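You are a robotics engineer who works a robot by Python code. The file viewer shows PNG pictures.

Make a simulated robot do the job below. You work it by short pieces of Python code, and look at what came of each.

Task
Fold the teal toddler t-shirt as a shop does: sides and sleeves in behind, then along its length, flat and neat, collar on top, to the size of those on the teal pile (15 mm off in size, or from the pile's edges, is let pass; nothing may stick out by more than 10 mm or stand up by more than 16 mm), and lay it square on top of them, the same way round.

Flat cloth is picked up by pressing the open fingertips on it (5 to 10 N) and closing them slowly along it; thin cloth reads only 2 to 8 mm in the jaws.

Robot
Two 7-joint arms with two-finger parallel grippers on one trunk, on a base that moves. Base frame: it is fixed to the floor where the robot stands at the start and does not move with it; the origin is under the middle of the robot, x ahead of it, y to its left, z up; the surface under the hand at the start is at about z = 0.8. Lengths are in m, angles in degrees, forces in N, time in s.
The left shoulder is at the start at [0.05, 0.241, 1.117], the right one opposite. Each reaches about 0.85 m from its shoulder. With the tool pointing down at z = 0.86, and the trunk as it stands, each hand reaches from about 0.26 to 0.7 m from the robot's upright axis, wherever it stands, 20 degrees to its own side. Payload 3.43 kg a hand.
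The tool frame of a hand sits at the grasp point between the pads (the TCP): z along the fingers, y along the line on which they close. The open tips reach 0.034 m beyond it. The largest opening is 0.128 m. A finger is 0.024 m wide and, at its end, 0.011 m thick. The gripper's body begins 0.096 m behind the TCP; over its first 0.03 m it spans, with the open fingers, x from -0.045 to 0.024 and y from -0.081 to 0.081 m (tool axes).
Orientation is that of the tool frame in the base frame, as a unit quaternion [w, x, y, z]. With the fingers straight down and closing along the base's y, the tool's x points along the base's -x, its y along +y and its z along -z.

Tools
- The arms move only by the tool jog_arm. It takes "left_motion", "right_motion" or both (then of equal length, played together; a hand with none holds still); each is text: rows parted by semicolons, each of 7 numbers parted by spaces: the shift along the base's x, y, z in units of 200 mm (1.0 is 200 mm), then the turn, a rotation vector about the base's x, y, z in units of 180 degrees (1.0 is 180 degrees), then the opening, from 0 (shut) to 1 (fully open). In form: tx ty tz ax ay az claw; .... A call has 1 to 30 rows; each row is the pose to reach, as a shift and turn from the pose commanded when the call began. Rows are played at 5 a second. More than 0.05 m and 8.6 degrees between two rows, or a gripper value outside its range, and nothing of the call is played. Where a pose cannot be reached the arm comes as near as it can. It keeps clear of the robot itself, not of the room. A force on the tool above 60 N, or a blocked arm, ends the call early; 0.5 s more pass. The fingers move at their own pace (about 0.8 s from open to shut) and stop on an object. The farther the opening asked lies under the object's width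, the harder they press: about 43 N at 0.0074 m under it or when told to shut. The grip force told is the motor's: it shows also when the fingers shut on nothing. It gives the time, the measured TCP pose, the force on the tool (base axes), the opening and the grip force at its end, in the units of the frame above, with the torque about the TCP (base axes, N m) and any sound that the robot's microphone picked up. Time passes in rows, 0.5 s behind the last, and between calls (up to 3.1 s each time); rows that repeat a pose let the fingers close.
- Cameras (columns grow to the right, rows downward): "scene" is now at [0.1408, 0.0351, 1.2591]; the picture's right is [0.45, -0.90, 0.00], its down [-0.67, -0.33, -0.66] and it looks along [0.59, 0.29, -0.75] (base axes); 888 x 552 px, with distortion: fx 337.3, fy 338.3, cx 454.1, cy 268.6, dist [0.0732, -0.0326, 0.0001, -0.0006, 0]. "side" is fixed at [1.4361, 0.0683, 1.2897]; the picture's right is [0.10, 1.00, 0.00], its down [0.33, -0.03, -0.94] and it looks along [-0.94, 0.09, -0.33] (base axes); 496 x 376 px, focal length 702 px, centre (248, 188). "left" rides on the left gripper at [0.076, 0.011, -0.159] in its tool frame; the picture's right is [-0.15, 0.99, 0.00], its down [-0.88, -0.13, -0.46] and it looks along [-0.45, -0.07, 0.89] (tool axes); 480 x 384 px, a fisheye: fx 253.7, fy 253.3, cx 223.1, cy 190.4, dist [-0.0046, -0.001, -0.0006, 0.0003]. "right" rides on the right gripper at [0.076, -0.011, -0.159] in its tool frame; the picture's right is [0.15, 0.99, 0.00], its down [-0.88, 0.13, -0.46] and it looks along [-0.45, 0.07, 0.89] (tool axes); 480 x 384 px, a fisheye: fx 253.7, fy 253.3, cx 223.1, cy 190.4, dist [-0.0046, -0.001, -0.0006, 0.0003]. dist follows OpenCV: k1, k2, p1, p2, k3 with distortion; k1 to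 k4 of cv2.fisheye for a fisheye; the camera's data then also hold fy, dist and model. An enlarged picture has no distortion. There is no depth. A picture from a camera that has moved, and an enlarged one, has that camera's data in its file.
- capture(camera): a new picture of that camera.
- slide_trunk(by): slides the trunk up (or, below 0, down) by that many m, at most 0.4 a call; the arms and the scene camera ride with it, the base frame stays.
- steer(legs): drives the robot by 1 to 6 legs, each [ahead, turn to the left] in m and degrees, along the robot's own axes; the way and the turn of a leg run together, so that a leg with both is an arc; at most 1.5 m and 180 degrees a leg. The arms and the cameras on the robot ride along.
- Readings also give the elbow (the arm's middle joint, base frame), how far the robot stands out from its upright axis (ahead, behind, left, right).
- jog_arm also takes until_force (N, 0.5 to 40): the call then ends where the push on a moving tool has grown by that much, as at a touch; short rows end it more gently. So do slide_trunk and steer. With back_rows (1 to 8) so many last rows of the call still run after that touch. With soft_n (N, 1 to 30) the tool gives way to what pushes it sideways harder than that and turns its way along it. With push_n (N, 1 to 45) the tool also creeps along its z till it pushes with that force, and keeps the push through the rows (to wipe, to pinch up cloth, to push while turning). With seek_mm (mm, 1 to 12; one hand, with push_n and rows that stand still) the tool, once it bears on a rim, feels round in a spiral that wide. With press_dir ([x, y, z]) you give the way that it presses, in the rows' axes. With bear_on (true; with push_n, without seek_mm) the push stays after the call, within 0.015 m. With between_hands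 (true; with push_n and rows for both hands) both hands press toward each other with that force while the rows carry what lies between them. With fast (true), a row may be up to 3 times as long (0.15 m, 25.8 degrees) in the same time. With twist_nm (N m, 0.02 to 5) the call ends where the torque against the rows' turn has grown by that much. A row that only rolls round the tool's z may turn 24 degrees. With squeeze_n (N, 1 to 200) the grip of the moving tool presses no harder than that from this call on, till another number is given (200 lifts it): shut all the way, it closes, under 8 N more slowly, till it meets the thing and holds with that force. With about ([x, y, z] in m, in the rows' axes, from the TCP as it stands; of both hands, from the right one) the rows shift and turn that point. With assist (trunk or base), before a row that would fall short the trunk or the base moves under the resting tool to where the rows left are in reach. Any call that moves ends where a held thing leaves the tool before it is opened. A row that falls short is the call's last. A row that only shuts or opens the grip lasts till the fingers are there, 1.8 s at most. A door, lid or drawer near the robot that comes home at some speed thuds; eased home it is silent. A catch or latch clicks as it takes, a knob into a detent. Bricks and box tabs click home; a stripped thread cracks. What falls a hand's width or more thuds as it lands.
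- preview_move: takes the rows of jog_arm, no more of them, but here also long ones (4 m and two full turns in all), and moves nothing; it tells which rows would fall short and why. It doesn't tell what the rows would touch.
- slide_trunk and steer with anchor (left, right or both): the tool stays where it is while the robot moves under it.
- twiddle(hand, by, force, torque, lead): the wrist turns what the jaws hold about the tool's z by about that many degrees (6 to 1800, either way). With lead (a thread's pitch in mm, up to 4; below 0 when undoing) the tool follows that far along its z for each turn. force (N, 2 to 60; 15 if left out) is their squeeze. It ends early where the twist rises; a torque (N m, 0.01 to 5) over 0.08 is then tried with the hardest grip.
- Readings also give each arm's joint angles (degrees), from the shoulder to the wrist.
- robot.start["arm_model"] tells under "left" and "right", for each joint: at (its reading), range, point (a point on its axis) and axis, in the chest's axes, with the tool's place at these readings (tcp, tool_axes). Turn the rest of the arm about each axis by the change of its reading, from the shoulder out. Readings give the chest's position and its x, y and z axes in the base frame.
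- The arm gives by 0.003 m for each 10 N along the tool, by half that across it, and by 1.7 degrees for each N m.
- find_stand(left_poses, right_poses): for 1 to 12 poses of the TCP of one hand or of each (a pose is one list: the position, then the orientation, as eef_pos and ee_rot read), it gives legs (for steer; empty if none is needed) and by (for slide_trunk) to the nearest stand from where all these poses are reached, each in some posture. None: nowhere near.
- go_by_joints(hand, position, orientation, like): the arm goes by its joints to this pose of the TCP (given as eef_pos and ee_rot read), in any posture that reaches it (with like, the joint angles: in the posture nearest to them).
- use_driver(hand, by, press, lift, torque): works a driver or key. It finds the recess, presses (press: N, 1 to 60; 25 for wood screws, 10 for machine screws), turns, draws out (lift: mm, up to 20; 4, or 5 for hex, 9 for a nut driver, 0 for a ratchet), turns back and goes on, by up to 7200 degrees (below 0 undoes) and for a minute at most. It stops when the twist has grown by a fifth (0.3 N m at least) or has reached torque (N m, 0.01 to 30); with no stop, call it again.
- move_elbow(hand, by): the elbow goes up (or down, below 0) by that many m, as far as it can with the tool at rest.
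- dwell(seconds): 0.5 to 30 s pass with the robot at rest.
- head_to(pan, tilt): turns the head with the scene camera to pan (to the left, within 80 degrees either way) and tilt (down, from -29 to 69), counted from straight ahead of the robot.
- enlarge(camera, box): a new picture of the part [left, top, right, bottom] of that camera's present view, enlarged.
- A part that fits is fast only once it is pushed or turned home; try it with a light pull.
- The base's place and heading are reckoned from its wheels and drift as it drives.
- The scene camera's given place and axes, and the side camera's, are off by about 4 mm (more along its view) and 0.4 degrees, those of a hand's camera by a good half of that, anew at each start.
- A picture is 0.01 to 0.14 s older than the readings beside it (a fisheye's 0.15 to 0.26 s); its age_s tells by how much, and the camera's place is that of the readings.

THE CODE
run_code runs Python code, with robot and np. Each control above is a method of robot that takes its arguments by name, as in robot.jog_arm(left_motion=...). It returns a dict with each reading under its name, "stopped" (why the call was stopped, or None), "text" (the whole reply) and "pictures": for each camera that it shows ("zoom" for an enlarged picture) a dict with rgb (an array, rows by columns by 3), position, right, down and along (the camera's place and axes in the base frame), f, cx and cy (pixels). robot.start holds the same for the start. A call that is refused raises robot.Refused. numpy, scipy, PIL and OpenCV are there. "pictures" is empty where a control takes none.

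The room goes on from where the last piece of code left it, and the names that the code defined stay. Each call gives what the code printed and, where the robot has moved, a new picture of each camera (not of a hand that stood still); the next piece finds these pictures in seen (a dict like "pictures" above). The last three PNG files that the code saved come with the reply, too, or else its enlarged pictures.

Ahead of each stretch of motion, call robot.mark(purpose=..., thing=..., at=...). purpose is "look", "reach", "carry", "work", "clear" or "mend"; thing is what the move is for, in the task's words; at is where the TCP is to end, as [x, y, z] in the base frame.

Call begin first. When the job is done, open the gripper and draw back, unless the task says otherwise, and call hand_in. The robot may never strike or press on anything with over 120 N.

Request:
begin()

```text
The code runs in /workdir/runs/start0.
time: 0.0
left_eef_pos: [0.3802, 0.3696, 1.0977]
left_ee_rot: [0.0, 0.001, 1.0, -0.001]
left_contact_force: [0.0, 0.0, 0.0]
left_torque: [0.0, 0.0, 0.0]
left_opening: 0.1281
left_grasp_force: 0.0
left_joint angles: [-12.0, 125.5, 28.9, 101.9, 126.9, -94.6, 26.3]
left_elbow: [0.106, 0.488, 1.298]
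right_eef_pos: [0.4718, -0.0175, 1.0548]
right_ee_rot: [0.001, 0.0, 1.0, 0.0]
right_contact_force: [0.0, 0.0, 0.0]
right_torque: [0.0, 0.0, 0.0]
right_opening: 0.1281
right_grasp_force: 0.2
right_joint angles: [114.3, 10.7, -92.9, 75.2, -67.3, 97.6, -114.5]
right_elbow: [0.331, -0.279, 1.243]
trunk travel left (down, up): [-0.289, 0.112]
robot x, y, heading: [-0.0013, -0.0035, 0.2]
stands out: [0.52, 0.28, 0.56, 0.34]
chest position: [0.0, -0.0, 1.1174]
chest axes: [[1.0, 0.0, 0.0], [0.0, 1.0, 0.0], [0.0, 0.0, 1.0]]
head pan, tilt: [26.4, 48.7]
at 0 s; pictures: scene, right, left, side
```

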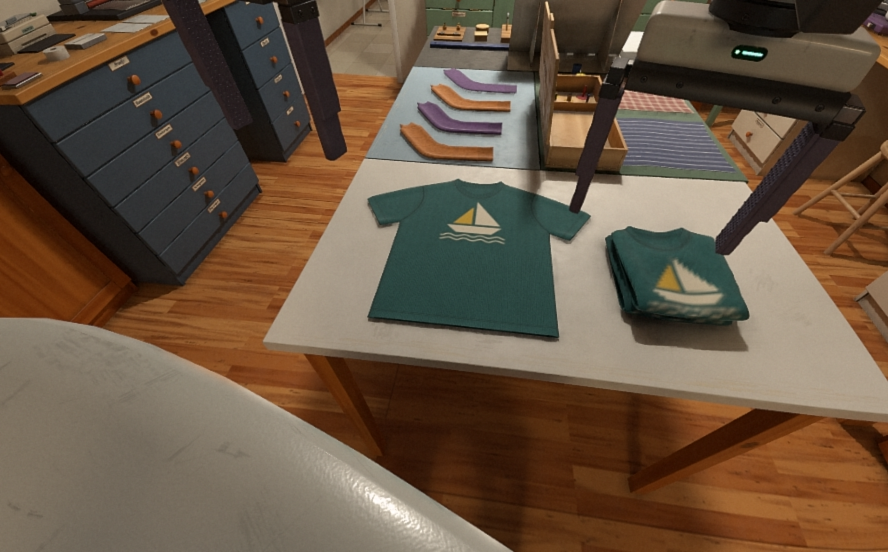

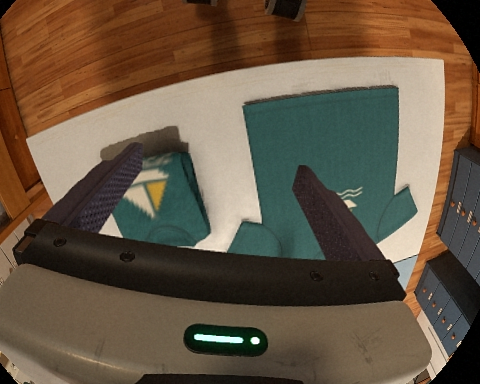

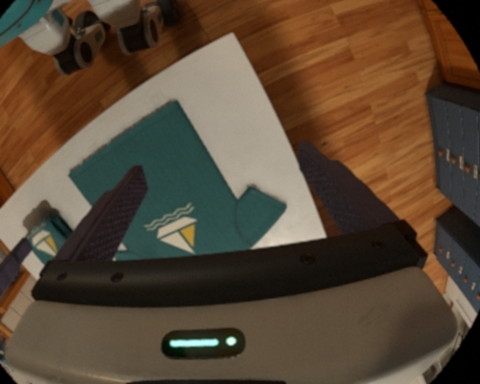

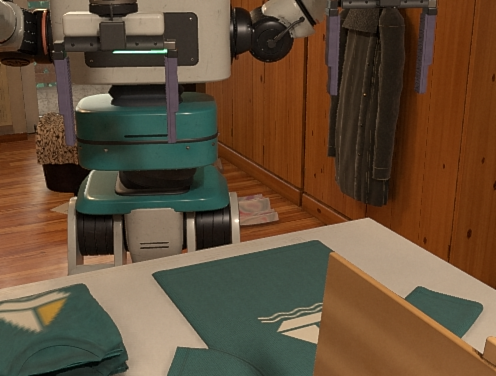

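```python
import numpy as np, cv2
from PIL import Image
print(robot.start.keys())
for k,v in robot.start['pictures'].items():
    print(k,{a:(b if a!='rgb' else b.shape) for a,b in v.items()})
print(robot.start['arm_model'])
z1=robot.enlarge(camera='scene',box=[350,150,610,360])
z2=robot.enlarge(camera='scene',box=[580,200,780,360])
z3=robot.enlarge(camera='side',box=[0,260,160,376])
for z in (z1,z2,z3):
    print({a:(b if a!='rgb' else b.shape) for a,b in z['pictures']['zoom'].items()})
```

```text
dict_keys(['stopped', 'text', 'time', 'left_eef_pos', 'left_ee_rot', 'left_contact_force', 'left_torque', 'left_opening', 'left_grasp_force', 'left_joint angles', 'left_elbow', 'right_eef_pos', 'right_ee_rot', 'right_contact_force', 'right_torque', 'right_opening', 'right_grasp_force', 'right_joint angles', 'right_elbow', 'trunk travel left (down, up)', 'robot x, y, heading', 'stands out', 'chest position', 'chest axes', 'head pan, tilt', 'pictures', 'arm_model'])
scene {'position': array([0.1408, 0.0351, 1.2591]), 'right': array([ 0.445 , -0.8955,  0.    ]), 'down': array([-0.6726, -0.3342, -0.6603]), 'along': array([ 0.5913,  0.2938, -0.751 ]), 'f': 337.3, 'cx': 454.1, 'cy': 268.6, 'fy': 338.3, 'dist': array([ 0.0732, -0.0326,  0.0001, -0.0006,  0.    ]), 'model': 'radial', 'age_s': 0.036, 'rgb': (552, 888, 3)}
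right {'position': array([ 0.3951, -0.0285,  1.2135]), 'right': array([-1.458e-01,  9.893e-01, -6.000e-04]), 'down': array([0.8797, 0.13  , 0.4574]), 'along': array([ 0.4526,  0.0662, -0.8893]), 'f': 253.7, 'cx': 223.1, 'cy': 190.4, 'fy': 253.3, 'dist': array([-0.0046, -0.001 , -0.0006,  0.0003]), 'model': 'fisheye', 'age_s': 0.206, 'rgb': (384, 480, 3)}
left {'position': array([0.3029, 0.3823, 1.2565]), 'right': array([ 1.470e-01,  9.891e-01, -4.000e-04]), 'down': array([ 0.8805, -0.1306,  0.4559]), 'along': array([ 0.4509, -0.0674, -0.8901]), 'f': 253.7, 'cx': 223.1, 'cy': 190.4, 'fy': 253.3, 'dist': array([-0.0046, -0.001 , -0.0006,  0.0003]), 'model': 'fisheye', 'age_s': 0.219, 'rgb': (384, 480, 3)}
side {'position': array([1.4361, 0.0683, 1.2897]), 'right': array([0.0969, 0.9953, 0.    ]), 'down': array([ 0.3277, -0.0319, -0.9442]), 'along': array([-0.9398,  0.0915, -0.3293]), 'f': 701.6, 'cx': 248.0, 'cy': 188.0, 'age_s': 0.095, 'rgb': (376, 496, 3)}
{'left': {'at': [-12.0, 125.49, 28.9, 101.94, 126.9, -94.65, 26.33], 'range': [[-66.0, 170.0], [-23.0, 147.0], [-147.0, 147.0], [2.0, 144.0], [-164.0, 164.0], [-115.0, 115.0], [-172.0, 172.0]], 'point': [[0.05, 0.1768, 0.0], [0.05, 0.2412, 0.0], [0.0612, 0.3169, 0.0528], [0.1062, 0.4879, 0.1801], [0.1982, 0.4602, 0.1998], [0.3803, 0.3698, 0.2163], [0.3803, 0.3698, 0.1613]], 'axis': [[0.0, -1.0, 0.0], [0.9781, 0.0, -0.208], [-0.1207, -0.8142, -0.5679], [0.3244, 0.5083, -0.7977], [-0.8929, 0.4429, -0.0809], [-0.4445, -0.8958, 0.0011], [0.0006, 0.0009, 1.0]], 'slides': [False, False, False, False, False, False, False], 'tcp': [0.3802, 0.3696, -0.0197], 'tool_axes': [[-1.0, 0.0009, 0.0006], [0.0009, 1.0, -0.0009], [-0.0006, -0.0009, -1.0]]}, 'right': {'at': [114.3, 10.72, -92.9, 75.22, -67.34, 97.62, -114.55], 'range': [[-66.0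, 170.0], [-23.0, 147.0], [-147.0, 147.0], [2.0, 144.0], [-164.0, 164.0], [-115.0, 115.0], [-172.0, 172.0]], 'point': [[0.05, -0.1767, 0.0], [0.05, -0.2411, 0.0], [0.1333, -0.2584, 0.0376], [0.3314, -0.2792, 0.1259], [0.3873, -0.2013, 0.1463], [0.4715, -0.0174, 0.1734], [0.4715, -0.0174, 0.1184]], 'axis': [[0.0, -1.0, 0.0], [0.4115, 0.0, -0.9114], [0.8955, -0.186, 0.4043], [-0.4024, 0.0497, 0.9141], [0.4123, 0.9013, 0.1326], [-0.9093, 0.4162, -0.0015], [0.0014, -0.0006, -1.0]], 'slides': [False, False, False, False, False, False, False], 'tcp': [0.4718, -0.0175, -0.0626], 'tool_axes': [[-1.0, 0.0008, -0.0014], [0.0008, 1.0, -0.0006], [0.0014, -0.0006, -1.0]]}}
{'position': array([0.1408, 0.0351, 1.2591]), 'right': array([ 0.445 , -0.8955,  0.    ]), 'down': array([-0.6726, -0.3342, -0.6603]), 'along': array([ 0.5913,  0.2938, -0.751 ]), 'f': 891.4, 'cx': 377.1, 'cy': 309.7, 'age_s': 0.036, 'rgb': (549, 888, 3)}
{'position': array([0.1408, 0.0351, 1.2591]), 'right': array([ 0.445 , -0.8955,  0.    ]), 'down': array([-0.6726, -0.3342, -0.6603]), 'along': array([ 0.5913,  0.2938, -0.751 ]), 'f': 1176.6, 'cx': -320.7, 'cy': 235.8, 'age_s': 0.036, 'rgb': (549, 888, 3)}
{'position': array([1.4361, 0.0683, 1.2897]), 'right': array([0.0969, 0.9953, 0.    ]), 'down': array([ 0.3277, -0.0319, -0.9442]), 'along': array([-0.9398,  0.0915, -0.3293]), 'f': 2175.0, 'cx': 768.8, 'cy': -206.8, 'age_s': 0.095, 'rgb': (376, 496, 3)}
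at 0 s; pictures: 002_zoom.png, 003_zoom.png, 004_zoom.png
```

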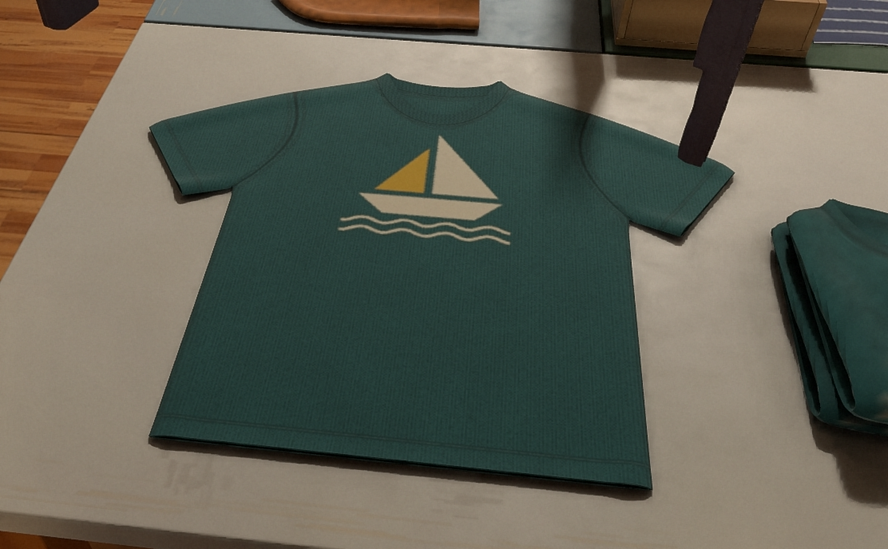

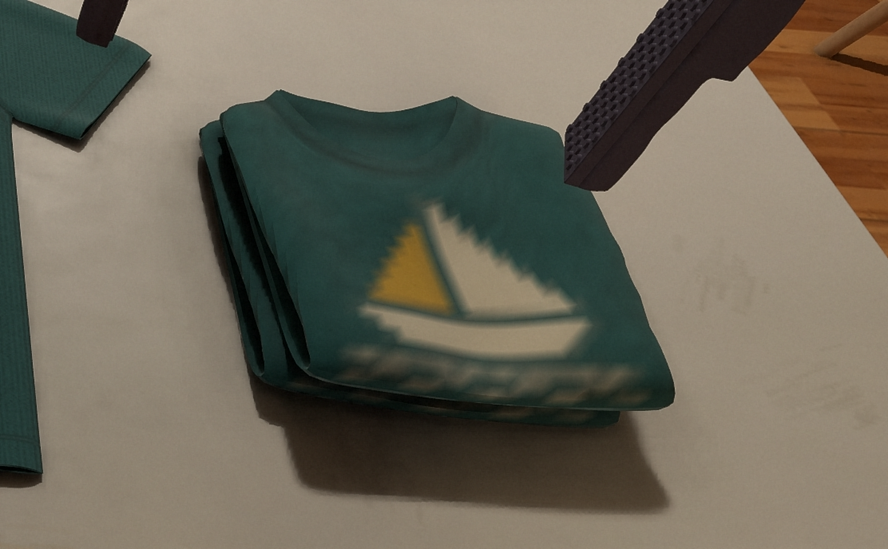

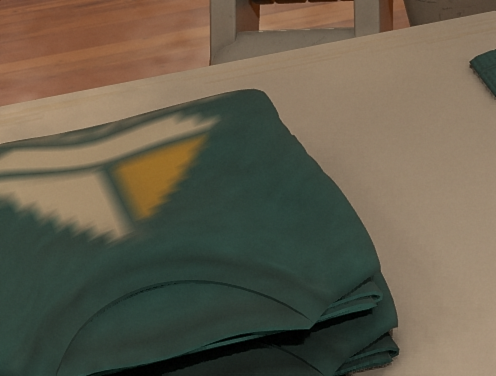

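```python
def ray(cam,u,v):
    fx=cam['f']; fy=cam.get('fy',fx)
    K=np.array([[fx,0,cam['cx']],[0,fy,cam['cy']],[0,0,1.]])
    p=np.array([[[u,v]]],dtype=np.float64)
    m=cam.get('model')
    if m=='fisheye':
        n=cv2.fisheye.undistortPoints(p,K,np.array(cam['dist'],float))[0,0]
    elif m=='radial':
        n=cv2.undistortPointsIter(p,K,np.array(cam['dist'],float),None,None,(3,100,1e-9))[0,0]
    else:
        n=np.array([(u-cam['cx'])/fx,(v-cam['cy'])/fy])
    d=n[0]*np.array(cam['right'])+n[1]*np.array(cam['down'])+np.array(cam['along'])
    return np.array(cam['position'],float),d/np.linalg.norm(d)
def onz(cam,u,v,z):
    o,d=ray(cam,u,v); return o+d*(z-o[2])/d[2]
def proj(cam,P):
    P=np.atleast_2d(np.array(P,float))-np.array(cam['position'])
    c=np.stack([P@np.array(cam['right']),P@np.array(cam['down']),P@np.array(cam['along'])],1)
    fx=cam['f']; fy=cam.get('fy',fx); m=cam.get('model')
    x=c[:,0]/c[:,2]; y=c[:,1]/c[:,2]
    if m=='fisheye':
        r=np.hypot(c[:,0],c[:,1]); th=np.arctan2(r,c[:,2]); k=cam['dist']
        td=th*(1+k[0]*th**2+k[1]*th**4+k[2]*th**6+k[3]*th**8)
        x=td*c[:,0]/np.maximum(r,1e-9); y=td*c[:,1]/np.maximum(r,1e-9)
    elif m=='radial':
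        k1,k2,p1,p2,k3=cam['dist']; r2=x*x+y*y
        s=1+k1*r2+k2*r2**2+k3*r2**3
        x,y=x*s+2*p1*x*y+p2*(r2+2*x*x), y*s+p1*(r2+2*y*y)+2*p2*x*y
        bad=(r2>3.2)|(c[:,2]<=0); x=np.where(bad,-1e3,x)
    return np.stack([fx*x+cam['cx'],fy*y+cam['cy']],1)
def tri(obs):
    A=np.zeros((3,3)); b=np.zeros(3); R=[]
    for cam,u,v in obs:
        o,d=ray(cam,u,v); M=np.eye(3)-np.outer(d,d); A+=M; b+=M@o; R.append((o,M))
    p=np.linalg.solve(A,b)
    return p,[round(float(np.linalg.norm(M@(p-o))),4) for o,M in R]
S0=robot.start['pictures']
Z1=z1['pictures']['zoom'];Z2=z2['pictures']['zoom'];Z3=z3['pictures']['zoom']
np.set_printoptions(precision=4,suppress=True,linewidth=160)
# table corner near left
print(tri([(S0['scene'],263,341),(S0['side'],368,218),(S0['left'],233,32),(S0['right'],444,59)]))
print('hem L',tri([(Z1,149,437),(S0['side'],316,239),(S0['left'],176,99),(S0['right'],398,86)]))
print('hem R',tri([(Z1,652,490),(S0['side'],153,272),(S0['left'],69,174),(S0['right'],244,104)]))
def ortho(cam,z,x0,x1,y0,y1,res=0.001,grid=0.05):
    # image: up = +x, left = +y
    xs=np.arange(x1,x0,-res); ys=np.arange(y1,y0,-res)
    X,Y=np.meshgrid(xs,ys,indexing='ij')
    uv=proj(cam,np.stack([X.ravel(),Y.ravel(),np.full(X.size,z)],1)).astype(np.float32)
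    im=cv2.remap(cam['rgb'],uv[:,0].reshape(X.shape),uv[:,1].reshape(X.shape),cv2.INTER_CUBIC)
    return im
Image.fromarray(ortho(S0['scene'],0.8,0.2,0.95,-0.4,0.65)).save('o1.png')
z4=robot.enlarge(camera='side',box=[140,200,496,376]); Z4=z4['pictures']['zoom']
z5=robot.enlarge(camera='right',box=[100,120,240,260]); Z5=z5['pictures']['zoom']
Image.fromarray(Z4['rgb']).save('z4.png');Image.fromarray(Z5['rgb']).save('z5.png')
```

```text
(array([0.2401, 0.4078, 0.8025]), [0.0062, 0.0031, 0.0044, 0.0027])
hem L (array([0.3416, 0.2907, 0.8072]), [0.0034, 0.0027, 0.0034, 0.0027])
hem R (array([0.4426, 0.0137, 0.8067]), [0.0043, 0.0038, 0.0036, 0.0022])
at 0 s; pictures: o1.png, z4.png, z5.png
```

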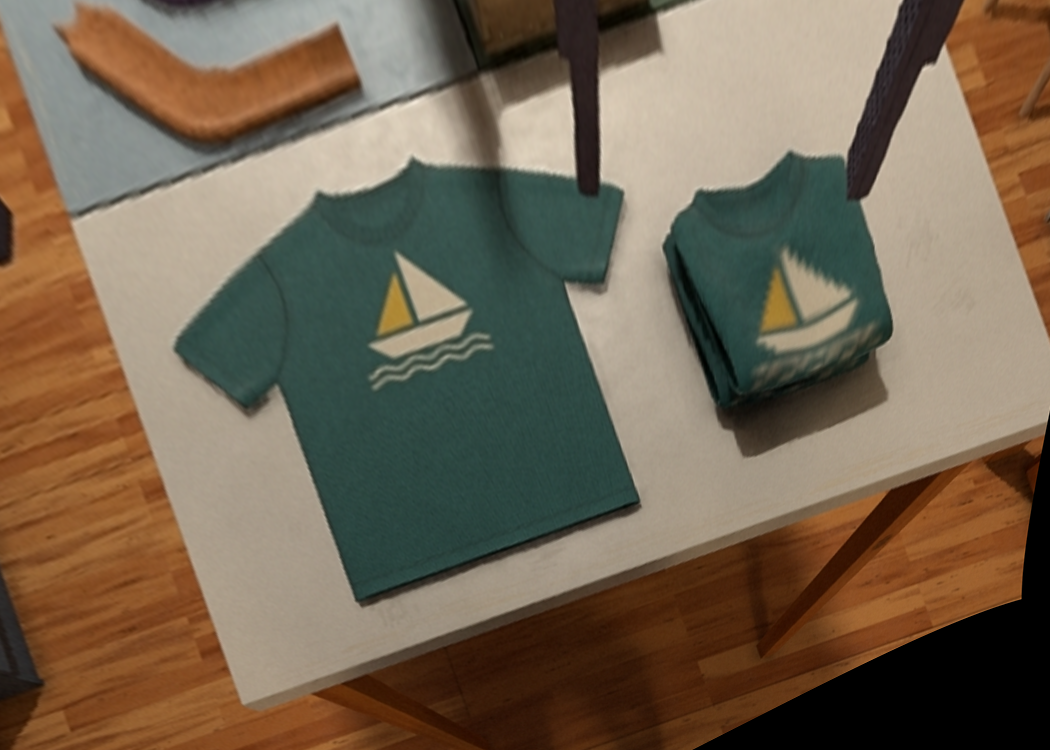

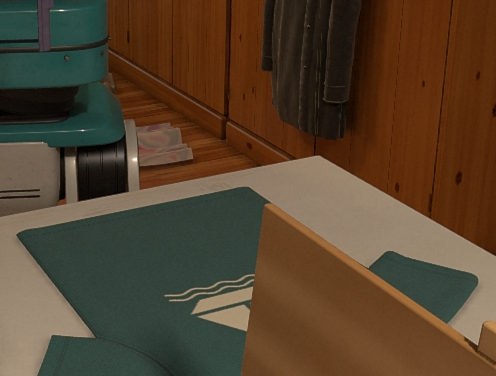

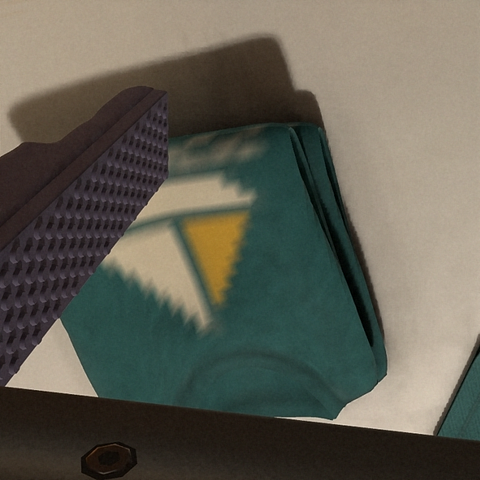

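```python
a=robot.enlarge(camera='left',box=[0,0,200,130])['pictures']['zoom']
b=robot.enlarge(camera='side',box=[20,60,300,300])['pictures']['zoom']
c=robot.enlarge(camera='scene',box=[500,290,600,360])['pictures']['zoom']
ZA,ZB,ZC=a,b,c
print('lid',tri([(S0['scene'],545,2),(S0['side'],333,251)]))
print('lid2',tri([(S0['scene'],556,62),(S0['side'],333,251)]))
```

```text
lid (array([0.933 , 0.2117, 1.0792]), [0.0337, 0.0337])
lid2 (array([0.877 , 0.1918, 1.0283]), [0.0077, 0.0077])
at 0 s; pictures: 007_zoom.png, 008_zoom.png, 009_zoom.png
```

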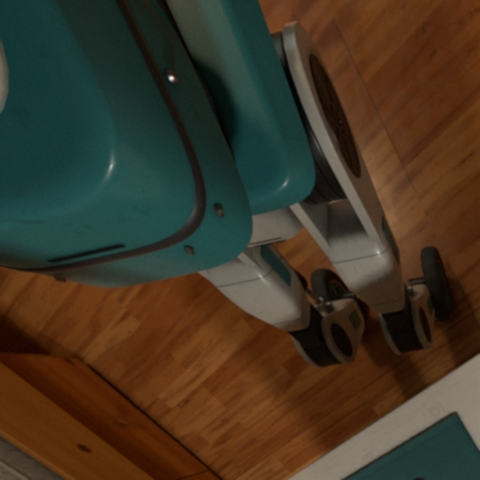

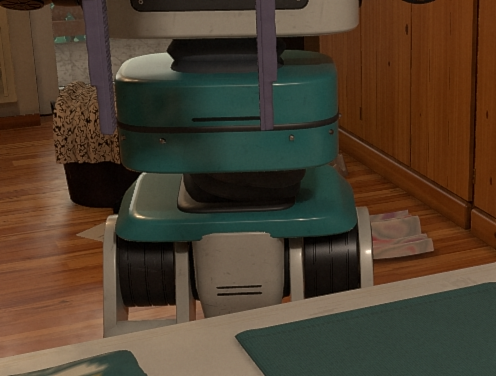

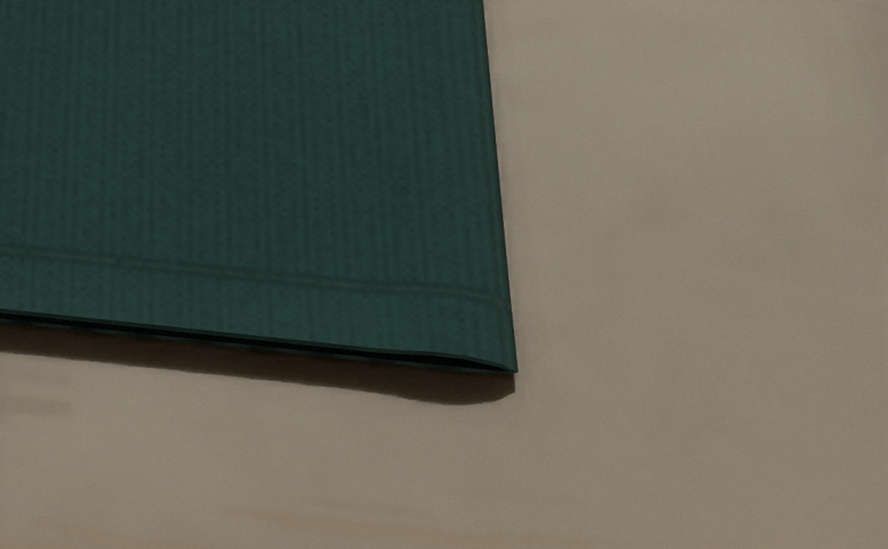

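```python
print('bolt',tri([(ZA,190,250),(ZB,292,139)]),tri([(ZA,219,209),(ZB,332,130)]),tri([(ZA,60,278),(ZB,163,141)]))
print('lower teal corner',tri([(ZA,305,195),(ZB,352,228)]))
print('knee',tri([(S0['left'],70,68),(S0['right'],202,2)]),tri([(S0['left'],135,53),(S0['right'],285,17)]))
TH=np.radians(20.0)
def uv(p,th=None):
    th=TH if th is None else th
    p=np.array(p,float); c,s=np.cos(th),np.sin(th)
    return np.array([c*p[0]+s*p[1],-s*p[0]+c*p[1],p[2]])
def xy(q,th=None):
    th=TH if th is None else th
    c,s=np.cos(th),np.sin(th)
    return np.array([c*q[0]-s*q[1],s*q[0]+c*q[1],q[2]])
# pile features
for n,o in [('mast top',[(Z2,433,203),(Z3,128,238),(Z5,206,333)]),
            ('yellow top',[(Z2,415,222),(Z3,143,220),(Z5,219,304)]),
            ('yellow right',[(Z2,453,312),(Z3,117,170),(Z5,183,219)]),
            ('yellow left',[(Z2,367,298),(Z3,208,137),(Z5,250,210)]),
            ('collar L',[(Z2,279,91),(Z3,311,329),(Z5,334,419)]),
            ('fold L',[(Z2,308,366),(Z3,262,92),(Z5,289,127)])]:
    p,e=tri(o); print(n,uv(p),e)
for n,(u,v) in dict(hemL=(149,437),hemR=(652,490),pitL=(232,189),pitR=(630,221),cuffLlo=(184,195),cuffLhi=(149,127),cuffRlo=(681,237),cuffRhi=(734,173),shL=(297,92),shR=(589,113),colL=(387,73),colR=(502,82),mast=(441,135)).items():
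    print(n,uv(onz(Z1,u,v,0.805)))
for n,(u,v) in dict(nearL=(263,341),farL=(364,159),farR=(747,182),nearR=(887,413)).items():
    print(n,uv(onz(S0['scene'],u,v,0.802)))
d=robot.enlarge(camera='scene',box=[490,0,650,190])['pictures']['zoom']; ZD=d
```

```text
bolt (array([0.1339, 0.0787, 0.9181]), [0.0012, 0.0012]) (array([0.1127, 0.1298, 0.9212]), [0.0002, 0.0002]) (array([ 0.1334, -0.0768,  0.9194]), [0.0007, 0.0007])
lower teal corner (array([0.0349, 0.1513, 0.7659]), [0.0084, 0.0084])
knee (array([ 0.1798, -0.1218,  0.4568]), [0.0146, 0.0146]) (array([0.1938, 0.1214, 0.4559]), [0.0045, 0.0045])
mast top [ 0.5788 -0.3342  0.8393] [0.0053, 0.0046, 0.0039]
yellow top [ 0.5645 -0.3236  0.8371] [0.0034, 0.0023, 0.0021]
yellow right [ 0.5113 -0.3259  0.8341] [0.0033, 0.0033, 0.0017]
yellow left [ 0.5108 -0.2865  0.84  ] [0.0029, 0.0028, 0.002]
collar L [ 0.6624 -0.2818  0.8316] [0.0048, 0.0039, 0.0024]
fold L [ 0.4719 -0.2539  0.8362] [0.0024, 0.0025, 0.0021]
hemL [0.4242 0.1547 0.805 ]
hemR [ 0.4214 -0.1433  0.805 ]
pitL [0.6515 0.1543 0.805 ]
pitR [ 0.6493 -0.1475  0.805 ]
cuffLlo [0.6406 0.1893 0.805 ]
cuffLhi [0.72   0.2395 0.805 ]
cuffRlo [ 0.6362 -0.1833  0.805 ]
cuffRhi [ 0.7142 -0.2326  0.805 ]
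shL [0.7821 0.1262 0.805 ]
shR [ 0.7801 -0.1231  0.805 ]
colL [0.8192 0.052  0.805 ]
colR [ 0.8168 -0.0494  0.805 ]
mast [ 0.7364 -0.0012  0.805 ]
nearL [0.3694 0.2967 0.802 ]
farL [0.8776 0.2923 0.802 ]
farR [ 0.871  -0.5898  0.802 ]
nearR [ 0.361  -0.5517  0.802 ]
at 0 s; pictures: 010_zoom.png
```

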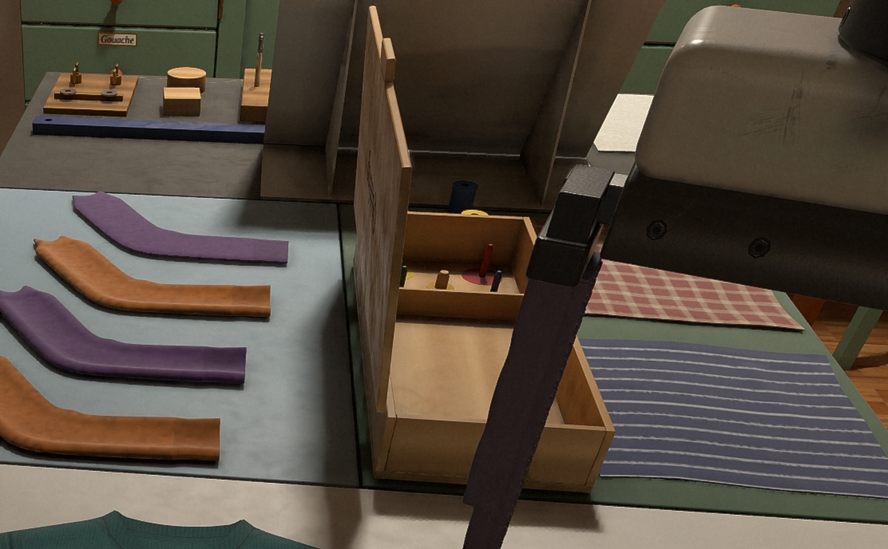

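```python
from scipy.spatial.transform import Rotation as Rot, Slerp
from scipy.optimize import least_squares
print('lid',uv(tri([(ZD,407,167),(Z4,267,203)])[0]),tri([(ZD,407,167),(Z4,267,203)])[1])
TH=np.radians(19.6)
AM=robot.start['arm_model']
def fk(h,q):
    m=AM[h]; R=np.eye(3); t=np.zeros(3); pts=[]
    for i in range(7):
        a=np.array(m['axis'][i]); a=a/np.linalg.norm(a); p=np.array(m['point'][i])
        pts.append(R@p+t)
        Ri=Rot.from_rotvec(a*np.radians(q[i]-m['at'][i])).as_matrix()
        t=R@(p-Ri@p)+t; R=R@Ri
    return R@np.array(m['tcp'])+t, R@np.array(m['tool_axes']).T, np.array(pts)
def ik(h,p,Rm,q0,w=0.002):
    rg=np.array(AM[h]['range'])
    q0=np.clip(np.array(q0,float),rg[:,0]+2.01,rg[:,1]-2.01)
    def f(q):
        P,R,_=fk(h,q)
        return np.r_[(P-p)*10,Rot.from_matrix(R@Rm.T).as_rotvec()*2,np.radians(q-q0)*w*10]
    s=least_squares(f,q0,bounds=(rg[:,0]+2,rg[:,1]-2))
    P,R,pts=fk(h,s.x)
    return s.x,np.linalg.norm(P-p),np.degrees(np.linalg.norm(Rot.from_matrix(R@Rm.T).as_rotvec())),pts
def q2R(q): return Rot.from_quat([q[1],q[2],q[3],q[0]]).as_matrix()
def R2q(R):
    q=Rot.from_matrix(R).as_quat(); return [q[3],q[0],q[1],q[2]]
R0=np.array([[-1,0,0],[0,1,0],[0,0,-1.]])
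def Rz(a): return Rot.from_euler('z',a,degrees=True).as_matrix()
def Ry(a): return Rot.from_euler('y',a,degrees=True).as_matrix()
def Rx(a): return Rot.from_euler('x',a,degrees=True).as_matrix()
def ori(yaw=0,fwd=0,left=0):
    # table-frame orientation; fwd>0: fingers point to +u ; left>0: fingers point to +v
    return Ry(-fwd)@Rx(left)@Rz(yaw)@R0
for h in('left','right'):
    P,R,pts=fk(h,AM[h]['at']); print(h,P,np.linalg.norm(pts[3]-pts[1]),np.linalg.norm(pts[5]-pts[3]),np.linalg.norm(pts[5]-P))
st=robot.start
def prev_abs(L=None,R=None,st_=None,show=True):
    # L,R lists of (pos base, R base, open)
    s=st_ or st; kw={}
    for h,W in(('left',L),('right',R)):
        if W is None: continue
        p0=np.array(s[h+'_eef_pos']); Rr=q2R(s[h+'_ee_rot'])
        kw[h+'_motion']='; '.join(' '.join('%.5f'%x for x in np.r_[(p-p0)/0.2,Rot.from_matrix(Rm@Rr.T).as_rotvec()/np.pi,o]) for p,Rm,o in W)
    r=robot.preview_move(**kw)
    if show: print(r['text'])
    return r
def T(u,v,z,Rm,o=0.3,ub=0.15,vb=0.0):
    # tip position in table frame -> TCP pose in the present chest frame, as if the robot stood at ub,vb
    return (np.array([u-ub,v-vb,z])-0.034*Rm[:,2],Rm,o)
for ub in (0.15,0.11):
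    L=[T(u,0.135,z,ori(-90,f),ub=ub) for u,z,f in[(0.45,0.92,0),(0.44,0.80,0),(0.47,1.0,0),(0.47,1.21,0),(0.40,1.21,0),(0.6,1.05,0),(0.80,0.81,10)]]
    Rr=[T(u,-0.135,z,ori(90,f),ub=ub) for u,z,f in[(0.45,0.92,0),(0.44,0.80,0),(0.47,1.0,0),(0.47,1.21,0),(0.40,1.21,0),(0.6,1.05,0),(0.80,0.81,10)]]
    r=prev_abs(L,Rr)
print(r.keys())
```

```text
lid [ 0.8953 -0.1235  1.0312] [0.0064, 0.0064]
left [ 0.3802  0.3696 -0.0197] 0.3105726002080673 0.300647401452266 0.2360001059321796
right [ 0.4718 -0.0175 -0.0626] 0.3106257877253593 0.30070500494670854 0.23600021186431167
left hand would fall short: row 4, 5, 6, 7 (row 4: joint 2 at its end (1 is at the shoulder); short by 0.037 m and 0.0 degrees; another posture of the arm reaches the last pose; with assist the robot looks for a place from which the rows are in reach)
right hand would fall short: row 1, 2, 3, 4, 5, 6, 7 (row 1: joint 6, 7 at its end (1 is at the shoulder); short by 0.003 m and 2.0 degrees; another posture of the arm reaches the last pose; with assist the robot looks for a place from which the rows are in reach)
left hand would fall short: row 4, 5, 6, 7 (row 4: joint 2 at its end (1 is at the shoulder); short by 0.073 m and 0.0 degrees; another posture of the arm reaches the last pose; with assist the robot looks for a place from which the rows are in reach)
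right hand would fall short: row 1, 2, 3, 4, 5, 6, 7 (row 1: joint 6, 7 at its end (1 is at the shoulder); short by 0.024 m and 11.0 degrees; another posture of the arm reaches the last pose; with assist the robot looks for a place from which the rows are in reach)
dict_keys(['stopped', 'text', 'left hand would fall short', 'right hand would fall short', 'pictures'])
at 0 s; pictures: scene, side
```

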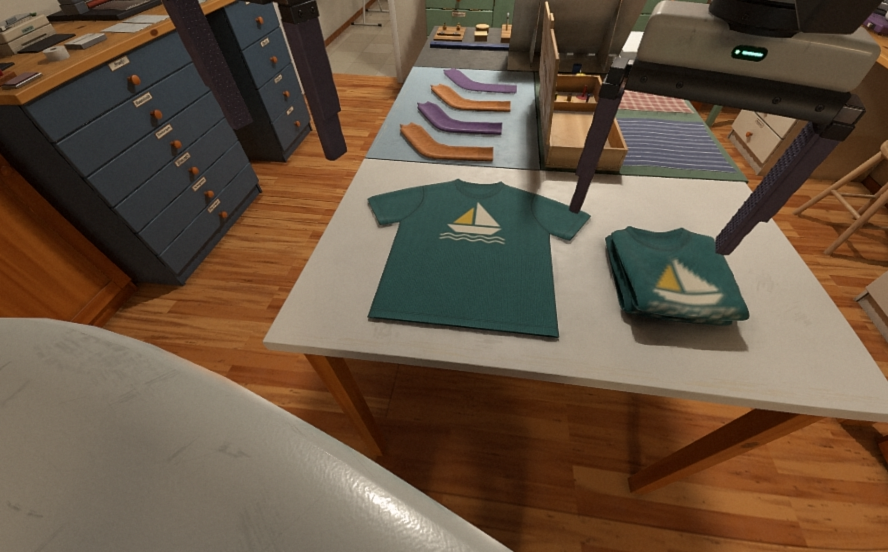

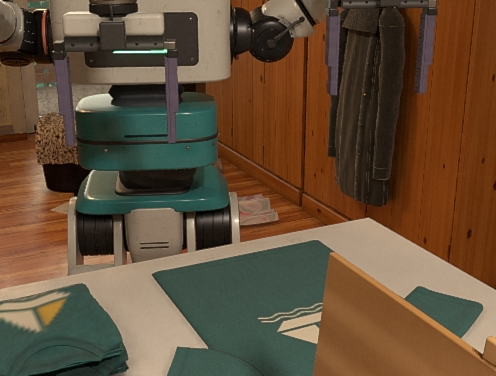

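```python
CZ=1.1174
def allsol(h,p,Rm,n=60,seed=0,cz=CZ):
    rg=np.array(AM[h]['range']); rs=np.random.RandomState(seed); out=[]
    for i in range(n):
        q0=rs.uniform(rg[:,0],rg[:,1])
        q,e,a,pts=ik(h,p-np.array([0,0,cz]),Rm,q0,w=0.0005)
        if e<0.001 and a<0.5:
            m=np.min(np.minimum(q-rg[:,0],rg[:,1]-q)); out.append((m,q,pts[3]+[0,0,cz]))
    return out
def showsol(h,P,n=50,cz=CZ):
    o=allsol(h,P[0],P[1],n,cz=cz)
    o.sort(key=lambda t:(t[1][5]>0,t[1][1]>90,t[2][2]))
    last=None
    for m,q,e in o:
        if last is not None and np.abs(q-last).max()<22: continue
        last=q; print('  m%3d'%m,np.round(q).astype(int),np.round(e,2))
for n,P in dict(K1=T(0.44,0.135,0.8,ori(-90),ub=0.13),K2=T(0.40,0.135,1.21,ori(-90),ub=0.13),K2b=T(0.40,0.135,1.21,ori(-90,0,-30),ub=0.13),K3=T(0.80,0.135,0.81,ori(-90,15),ub=0.13),K4=T(0.79,-0.135,0.8,ori(0,28),ub=0.16),K5=T(0.55,-0.04,0.81,ori(0,25),ub=0.16)).items():
    print(n); showsol('left',P)
```

```text
K1
  m  2 [  51   36  -60  132   68 -113   -7] [0.26 0.41 0.96]
  m 12 [ 76  42 -87 132  79 -92  -1] [0.29 0.43 1.06]
  m 12 [ 106   37 -117  132   88  -69    2] [0.3  0.41 1.18]
K2
  m  2 [ 148   33  -89   96  146 -113  -14] [0.19 0.39 1.35]
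  m  2 [148  33 -89  96 -34 113 166] [0.19 0.39 1.35]
K2b
  m  2 [ 105   42  -35  107  135 -113    4] [0.28 0.44 1.2 ]
  m 14 [-37 123  94 107 150 -95 -19] [0.16 0.49 1.27]
  m  2 [ -9 128  57 107 162 -88 -35] [0.09 0.48 1.32]
  m  2 [125  54 -63 107 -37 101 170] [0.21 0.48 1.24]
  m  2 [ 12 145  25 107   0  84 122] [0.01 0.41 1.37]
K3
  m 10 [ 58 -13   1  54 -10 -97 -83] [0.32 0.17 0.98]
  m 18 [ 61   1 -26  54  19 -96 -69] [0.33 0.24 0.98]
  m  2 [ 60 -21  19  54 -28 -95 -92] [0.31 0.14 0.99]
  m 19 [ 62   2 -30  54  23 -96 -67] [0.33 0.24 0.99]
  m 30 [ 75  13 -66  54  57 -84 -54] [0.35 0.3  1.04]
  m 23 [ 100   11 -123   54  107  -59  -51] [0.35 0.29 1.16]
  m  2 [ 107    4 -145   54  132  -50  -57] [0.35 0.25 1.19]
  m  2 [ 59 -16   9  54 162  96  93] [0.31 0.16 0.98]
  m  2 [  61    0  -25   54 -162   96  110] [0.33 0.23 0.98]
  m  2 [ 60 -21  19  54 152  95  88] [0.31 0.14 0.99]
  m 27 [  71   12  -58   54 -130   88  123] [0.34 0.29 1.03]
  m 25 [  99   12 -122   54  -74   60  129] [0.35 0.29 1.15]
  m  2 [ 107    4 -145   54  -48   50  123] [0.35 0.25 1.19]
K4
K5
  m  2 [  59    4  -78  114   37 -113   92] [0.32 0.24 0.96]
  m  2 [  59    4  -78  114 -143  113  -88] [0.32 0.24 0.96]
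  m 23 [  87    4 -100  114 -120   91  -68] [0.36 0.25 1.1 ]
  m 16 [ 117   -7 -121  114 -102   61  -56] [0.33 0.19 1.25]
  m  2 [ 136  -21 -133  114  -90   37  -53] [0.26 0.12 1.31]
at 0 s; pictures: none, as the robot has not moved
```

```python
def TT(u,v,z,Rm,o=0.3,ub=0.165,vb=0.0,hd=0):
    Rh=Rz(-hd); Rm=Rh@Rm
    return (Rh@np.array([u-ub,v-vb,z])-0.034*Rm[:,2],Rm,o)
for ub in (0.165,0.145):
    print('flip',ub)
    W=[(0.45,0.92,0,0),(0.44,0.80,0,0),(0.45,1.0,0,15),(0.44,1.21,0,30),(0.40,1.21,0,30),(0.6,1.03,0,15),(0.80,0.81,8,0)]
    L=[TT(u,0.14,z,ori(-90,f,-s),ub=ub) for u,z,f,s in W]
    Rr=[TT(u,-0.13,z,ori(-90,f,s),ub=ub) for u,z,f,s in W]
    r=prev_abs(L,Rr)
for hd in (20,28):
    print('left fold',hd)
    L=[TT(0.55,v,z,ori(0,0),hd=hd) for v,z in[(0.22,0.9),(0.22,0.8),(0.1,0.92),(-0.03,0.81)]]
    Rr=[TT(0.785,v,z,ori(0,0),hd=hd) for v,z in[(0.14,0.9),(0.14,0.8),(0.1,0.85),(0.05,0.81)]]
    r=prev_abs(L,Rr)
    print('right fold',hd)
    Rr=[TT(0.55,v,z,ori(0,0),hd=-hd) for v,z in[(-0.19,0.9),(-0.19,0.8),(-0.07,0.92),(0.06,0.81)]]
    L=[TT(0.785,v,z,ori(0,0),hd=-hd) for v,z in[(-0.11,0.9),(-0.11,0.8),(-0.07,0.85),(-0.02,0.81)]]
    r=prev_abs(L,Rr)
for s in (0,8,15):
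    print('hem up',s)
    W=[(0.70,0.9),(0.785,0.8),(0.61,0.95),(0.44,0.81),(0.45,1.05)]
    L=[TT(u,0.085,z,ori(-90,0,-s)) for u,z in W]
    Rr=[TT(u,-0.055,z,ori(-90,0,s)) for u,z in W]
    r=prev_abs(L,Rr)
```

```text
flip 0.165
left hand would fall short: row 7 (row 7: joint 1, 2 at its end (1 is at the shoulder); short by 0.16 m and 10.0 degrees; another posture of the arm reaches the last pose; with assist the robot looks for a place from which the rows are in reach)
flip 0.145
left hand would fall short: row 7 (row 7: joint 1, 2 at its end (1 is at the shoulder); short by 0.184 m and 11.0 degrees; another posture of the arm reaches the last pose; with assist the robot looks for a place from which the rows are in reach)
left fold 20
left hand would fall short: row 1, 2, 3, 4 (row 1: joint 1, 2 at its end (1 is at the shoulder); short by 0.056 m and 3.0 degrees; another posture of the arm reaches the last pose; with assist the robot looks for a place from which the rows are in reach)
right fold 20
left hand would fall short: row 1, 2, 3, 4 (row 1: joint 1, 2 at its end (1 is at the shoulder); short by 0.143 m and 7.0 degrees; another posture of the arm reaches the last pose; with assist the robot looks for a place from which the rows are in reach)
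right hand would fall short: row 4 (row 4: the arm would meet the robot's body; short by 0.028 m and 0.0 degrees; no clear posture reaches the last pose from here; it does with the tool turned by [6.0, 14.0, 0.0] degrees about the base axes; with assist the robot looks for a place from which the rows are in reach)
left fold 28
left hand would fall short: row 1, 2, 3, 4 (row 1: joint 1, 2 at its end (1 is at the shoulder); short by 0.12 m and 8.0 degrees; no clear posture reaches the last pose from here; it does with the tool turned by [-13.0, 7.0, 0.0] degrees about the base axes; with assist the robot looks for a place from which the rows are in reach)
right fold 28
left hand would fall short: row 1, 2, 3, 4 (row 1: joint 1, 2 at its end (1 is at the shoulder); short by 0.069 m and 6.0 degrees; another posture of the arm reaches the last pose; with assist the robot looks for a place from which the rows are in reach)
right hand would fall short: row 4 (row 4: the arm would meet the robot's body; short by 0.096 m and 0.0 degrees; no clear posture reaches the last pose from here; it does with the tool turned by [27.0, 14.0, 0.0] degrees about the base axes; with assist the robot looks for a place from which the rows are in reach)
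hem up 0
left hand would fall short: row 1, 2, 3, 4, 5 (row 1: joint 1, 2 at its end (1 is at the shoulder); short by 0.1 m and 24.0 degrees; another posture of the arm reaches the last pose; with assist the robot looks for a place from which the rows are in reach)
hem up 8
left hand would fall short: row 1, 2, 3, 4 (row 1: joint 1, 2 at its end (1 is at the shoulder); short by 0.07 m and 17.0 degrees; another posture of the arm reaches the last pose; with assist the robot looks for a place from which the rows are in reach)
hem up 15
left hand would fall short: row 1, 2, 3 (row 1: joint 1, 2 at its end (1 is at the shoulder); short by 0.044 m and 11.0 degrees; another posture of the arm reaches the last pose; with assist the robot looks for a place from which the rows are in reach)
at 0 s; pictures: scene, side
```

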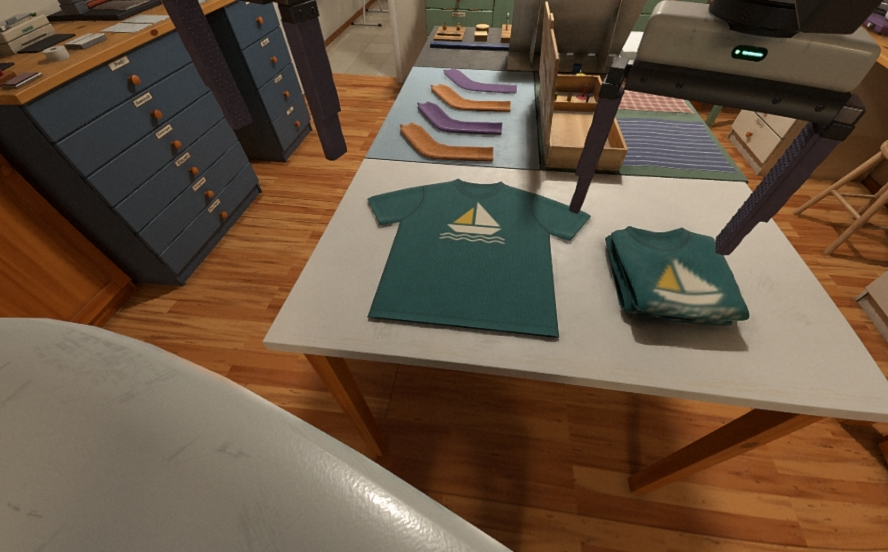

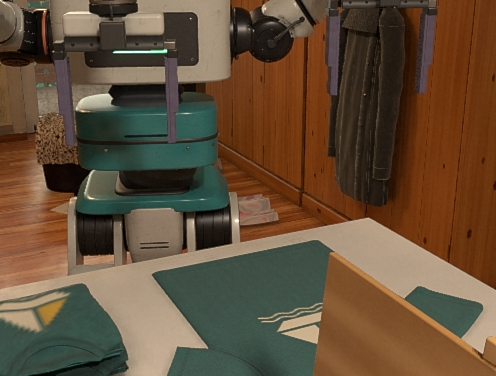

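```python
for n,(u,v) in dict(wall=(135,287),wall2=(100,325),cab=(180,284),legL=(382,455),legR=(638,488)).items():
    p=onz(S0['scene'],u,v,0); print(n,p,uv(p))
print(uv(onz(S0['scene'],320,358,0.68)))
for h,P,q0 in [('left',TT(0.44,0.135,0.86,ori(-90)),[95,35,-100,128,85,-78,0]),('right',TT(0.44,-0.135,0.86,ori(-90)),AM['right']['at'])]:
    q,e,a,pts=ik(h,P[0]-[0,0,CZ],P[1],q0); print(h,np.round(q),e,a,pts[3])
    # joint-space path of the tool from the present posture
    for t in np.linspace(0,1,7):
        p,R,pts=fk(h,np.array(AM[h]['at'])*(1-t)+q*t); print('   ',np.round(p+[0,0,CZ],2),np.round(R[:,2],2),np.round(pts[3]+[0,0,CZ],2))
showsol('left',TT(0.44,0.135,0.88,ori(-90)),80)
```

```text
wall [0.3834 1.7839 0.    ] [0.9596 1.5519 0.    ]
wall2 [0.1933 1.7137 0.    ] [0.757  1.5495 0.    ]
cab [0.4831 1.6214 0.    ] [0.999  1.3653 0.    ]
legL [0.2947 0.3771 0.    ] [0.4042 0.2564 0.    ]
legR [ 0.5777 -0.3846  0.    ] [ 0.4152 -0.5561  0.    ]
[0.4048 0.2644 0.68  ]
left [101.  42. -97. 139.  95. -84.   7.] 6.279065184286984e-06 0.00085281976134158 [0.2899 0.4338 0.0426]
    [0.38 0.37 1.1 ] [-0. -0. -1.] [0.11 0.49 1.3 ]
    [0.35 0.41 1.05] [ 0.02 -0.13 -0.99] [0.06 0.53 1.24]
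    [0.34 0.39 0.98] [ 0.02 -0.28 -0.96] [0.05 0.55 1.16]
    [0.34 0.31 0.94] [-0.03 -0.39 -0.92] [0.09 0.55 1.1 ]
    [0.33 0.21 0.92] [-0.09 -0.38 -0.92] [0.16 0.53 1.07]
    [0.3  0.14 0.91] [-0.1  -0.24 -0.96] [0.24 0.49 1.1 ]
    [0.28 0.13 0.89] [-0. -0. -1.] [0.29 0.43 1.16]
right [ 109.   41. -106.  139.  -83.   77.    6.] 4.69486334704036e-05 0.022253041788028366 [ 0.2856 -0.4287  0.0762]
    [ 0.47 -0.02  1.05] [ 0. -0. -1.] [ 0.33 -0.28  1.24]
    [ 0.46 -0.04  1.02] [ 0.03 -0.03 -1.  ] [ 0.33 -0.31  1.24]
    [ 0.44 -0.06  0.99] [ 0.05 -0.05 -1.  ] [ 0.33 -0.33  1.23]
    [ 0.41 -0.08  0.97] [ 0.06 -0.06 -1.  ] [ 0.32 -0.36  1.22]
    [ 0.37 -0.1   0.94] [ 0.05 -0.05 -1.  ] [ 0.31 -0.38  1.21]
    [ 0.33 -0.12  0.91] [ 0.03 -0.03 -1.  ] [ 0.3  -0.41  1.2 ]
    [ 0.28 -0.14  0.89] [-0. -0. -1.] [ 0.29 -0.43  1.19]
  m  2 [  69   36  -61  139   90 -113    8] [0.3  0.41 1.03]
  m  4 [104  42 -96 139 100 -85   6] [0.29 0.43 1.17]
  m  2 [ 155   14 -145  139  134  -36  -21] [0.19 0.3  1.39]
  m  2 [-51 144  60 139 108 -64   1] [0.26 0.41 1.28]
  m  2 [ 147   23 -138  139  -59   45  170] [0.22 0.35 1.35]
at 0 s; pictures: none, as the robot has not moved
```

```python
robot.mark(purpose='reach',thing='teal toddler t-shirt',at=[0.60,0.19,1.055])
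r=robot.steer(legs=[[0,19.4],[0.16,0]]); print(r['text'])
r=robot.head_to(pan=-6,tilt=56); print(r['text']); st=r
```

```text
time: 2.8
left_eef_pos: [0.3811, 0.5274, 1.0974]
left_ee_rot: [0.0, -0.168, 0.986, 0.0]
left_contact_force: [-0.2, -0.1, -0.5]
left_torque: [-0.19, 0.15, -0.09]
left_opening: 0.1281
left_grasp_force: 0.0
left_joint angles: [-12.0, 125.5, 28.9, 101.9, 126.9, -94.6, 26.3]
left_elbow: [0.083, 0.548, 1.297]
right_eef_pos: [0.5963, 0.193, 1.0545]
right_ee_rot: [0.001, -0.168, 0.986, 0.0]
right_contact_force: [0.0, 0.0, -0.5]
right_torque: [-0.1, -0.27, 0.04]
right_opening: 0.1281
right_grasp_force: 0.0
right_joint angles: [114.3, 10.7, -92.9, 75.2, -67.4, 97.6, -114.5]
right_elbow: [0.551, -0.101, 1.243]
trunk travel left (down, up): [-0.289, 0.112]
robot x, y, heading: [0.1449, 0.0524, 19.8]
stands out: [0.52, 0.28, 0.56, 0.34]
chest position: [0.1457, 0.0522, 1.1174]
chest axes: [[0.9429, 0.333, -0.0002], [-0.333, 0.9429, 0.0], [0.0002, 0.0001, 1.0]]
head pan, tilt: [26.4, 48.7]
time: 4.1
left_eef_pos: [0.3814, 0.5275, 1.0975]
left_ee_rot: [0.0, -0.168, 0.986, -0.001]
left_contact_force: [0.3, -0.2, -0.8]
left_torque: [-0.12, 0.21, -0.1]
left_opening: 0.1281
left_grasp_force: 0.1
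left_joint angles: [-12.0, 125.5, 28.9, 101.9, 126.9, -94.6, 26.3]
left_elbow: [0.084, 0.548, 1.297]
right_eef_pos: [0.5967, 0.193, 1.0547]
right_ee_rot: [0.001, -0.168, 0.986, 0.0]
right_contact_force: [-0.5, 0.3, -0.4]
right_torque: [-0.14, -0.31, 0.03]
right_opening: 0.1281
right_grasp_force: 0.1
right_joint angles: [114.3, 10.7, -92.9, 75.2, -67.4, 97.6, -114.5]
right_elbow: [0.551, -0.1, 1.243]
trunk travel left (down, up): [-0.289, 0.112]
robot x, y, heading: [0.1454, 0.0526, 19.8]
stands out: [0.52, 0.28, 0.56, 0.34]
chest position: [0.146, 0.0523, 1.1174]
chest axes: [[0.9429, 0.333, 0.0], [-0.333, 0.9429, 0.0], [0.0, 0.0, 1.0]]
head pan, tilt: [-5.9, 56.1]
at 4 s; pictures: scene, right, left, side
```

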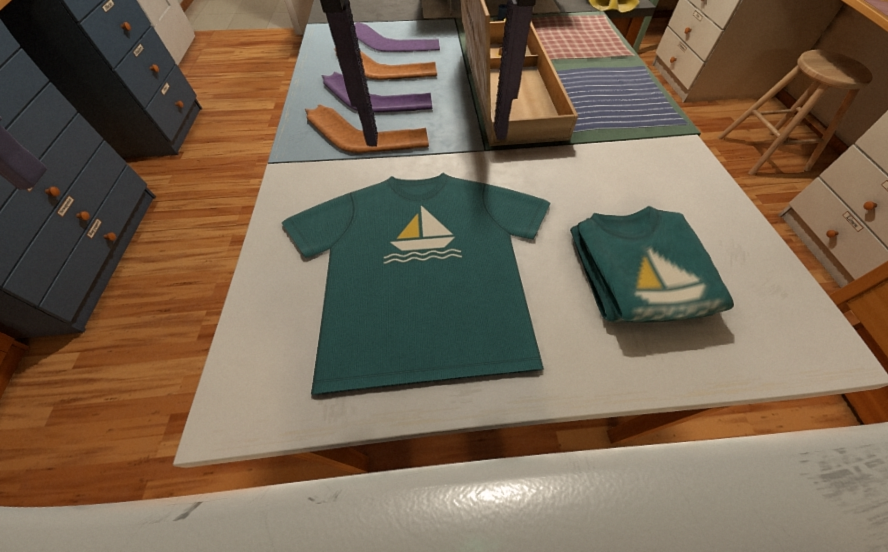

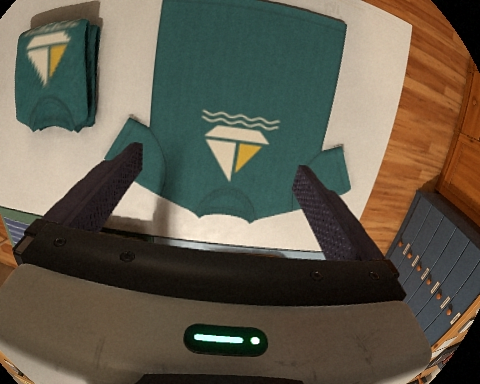

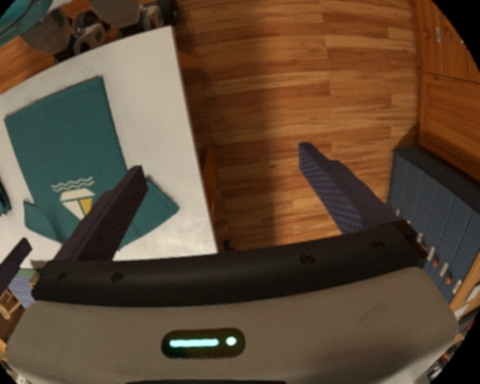

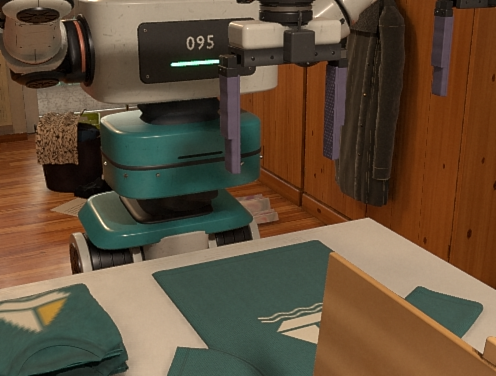

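```python
S1={k:v for k,v in seen.items()}
def Z(cam,box): return robot.enlarge(camera=cam,box=box)['pictures']['zoom']
A1=Z('scene',[550,190,760,340]); A2=Z('right',[0,0,130,150]); A3=Z('scene',[270,160,570,410])
for k in ('scene',): print({a:(b if a!='rgb' else b.shape) for a,b in S1[k].items()})
```

```text
{'position': array([0.2816, 0.0924, 1.2494]), 'right': array([ 0.2345, -0.9721,  0.    ]), 'down': array([-0.8066, -0.1946, -0.5581]), 'along': array([ 0.5425,  0.1309, -0.8298]), 'f': 337.3, 'cx': 454.1, 'cy': 268.6, 'fy': 338.3, 'dist': array([ 0.0732, -0.0326,  0.0001, -0.0006,  0.    ]), 'model': 'radial', 'age_s': 0.052, 'rgb': (552, 888, 3)}
at 4 s; pictures: 027_zoom.png, 028_zoom.png, 029_zoom.png
```

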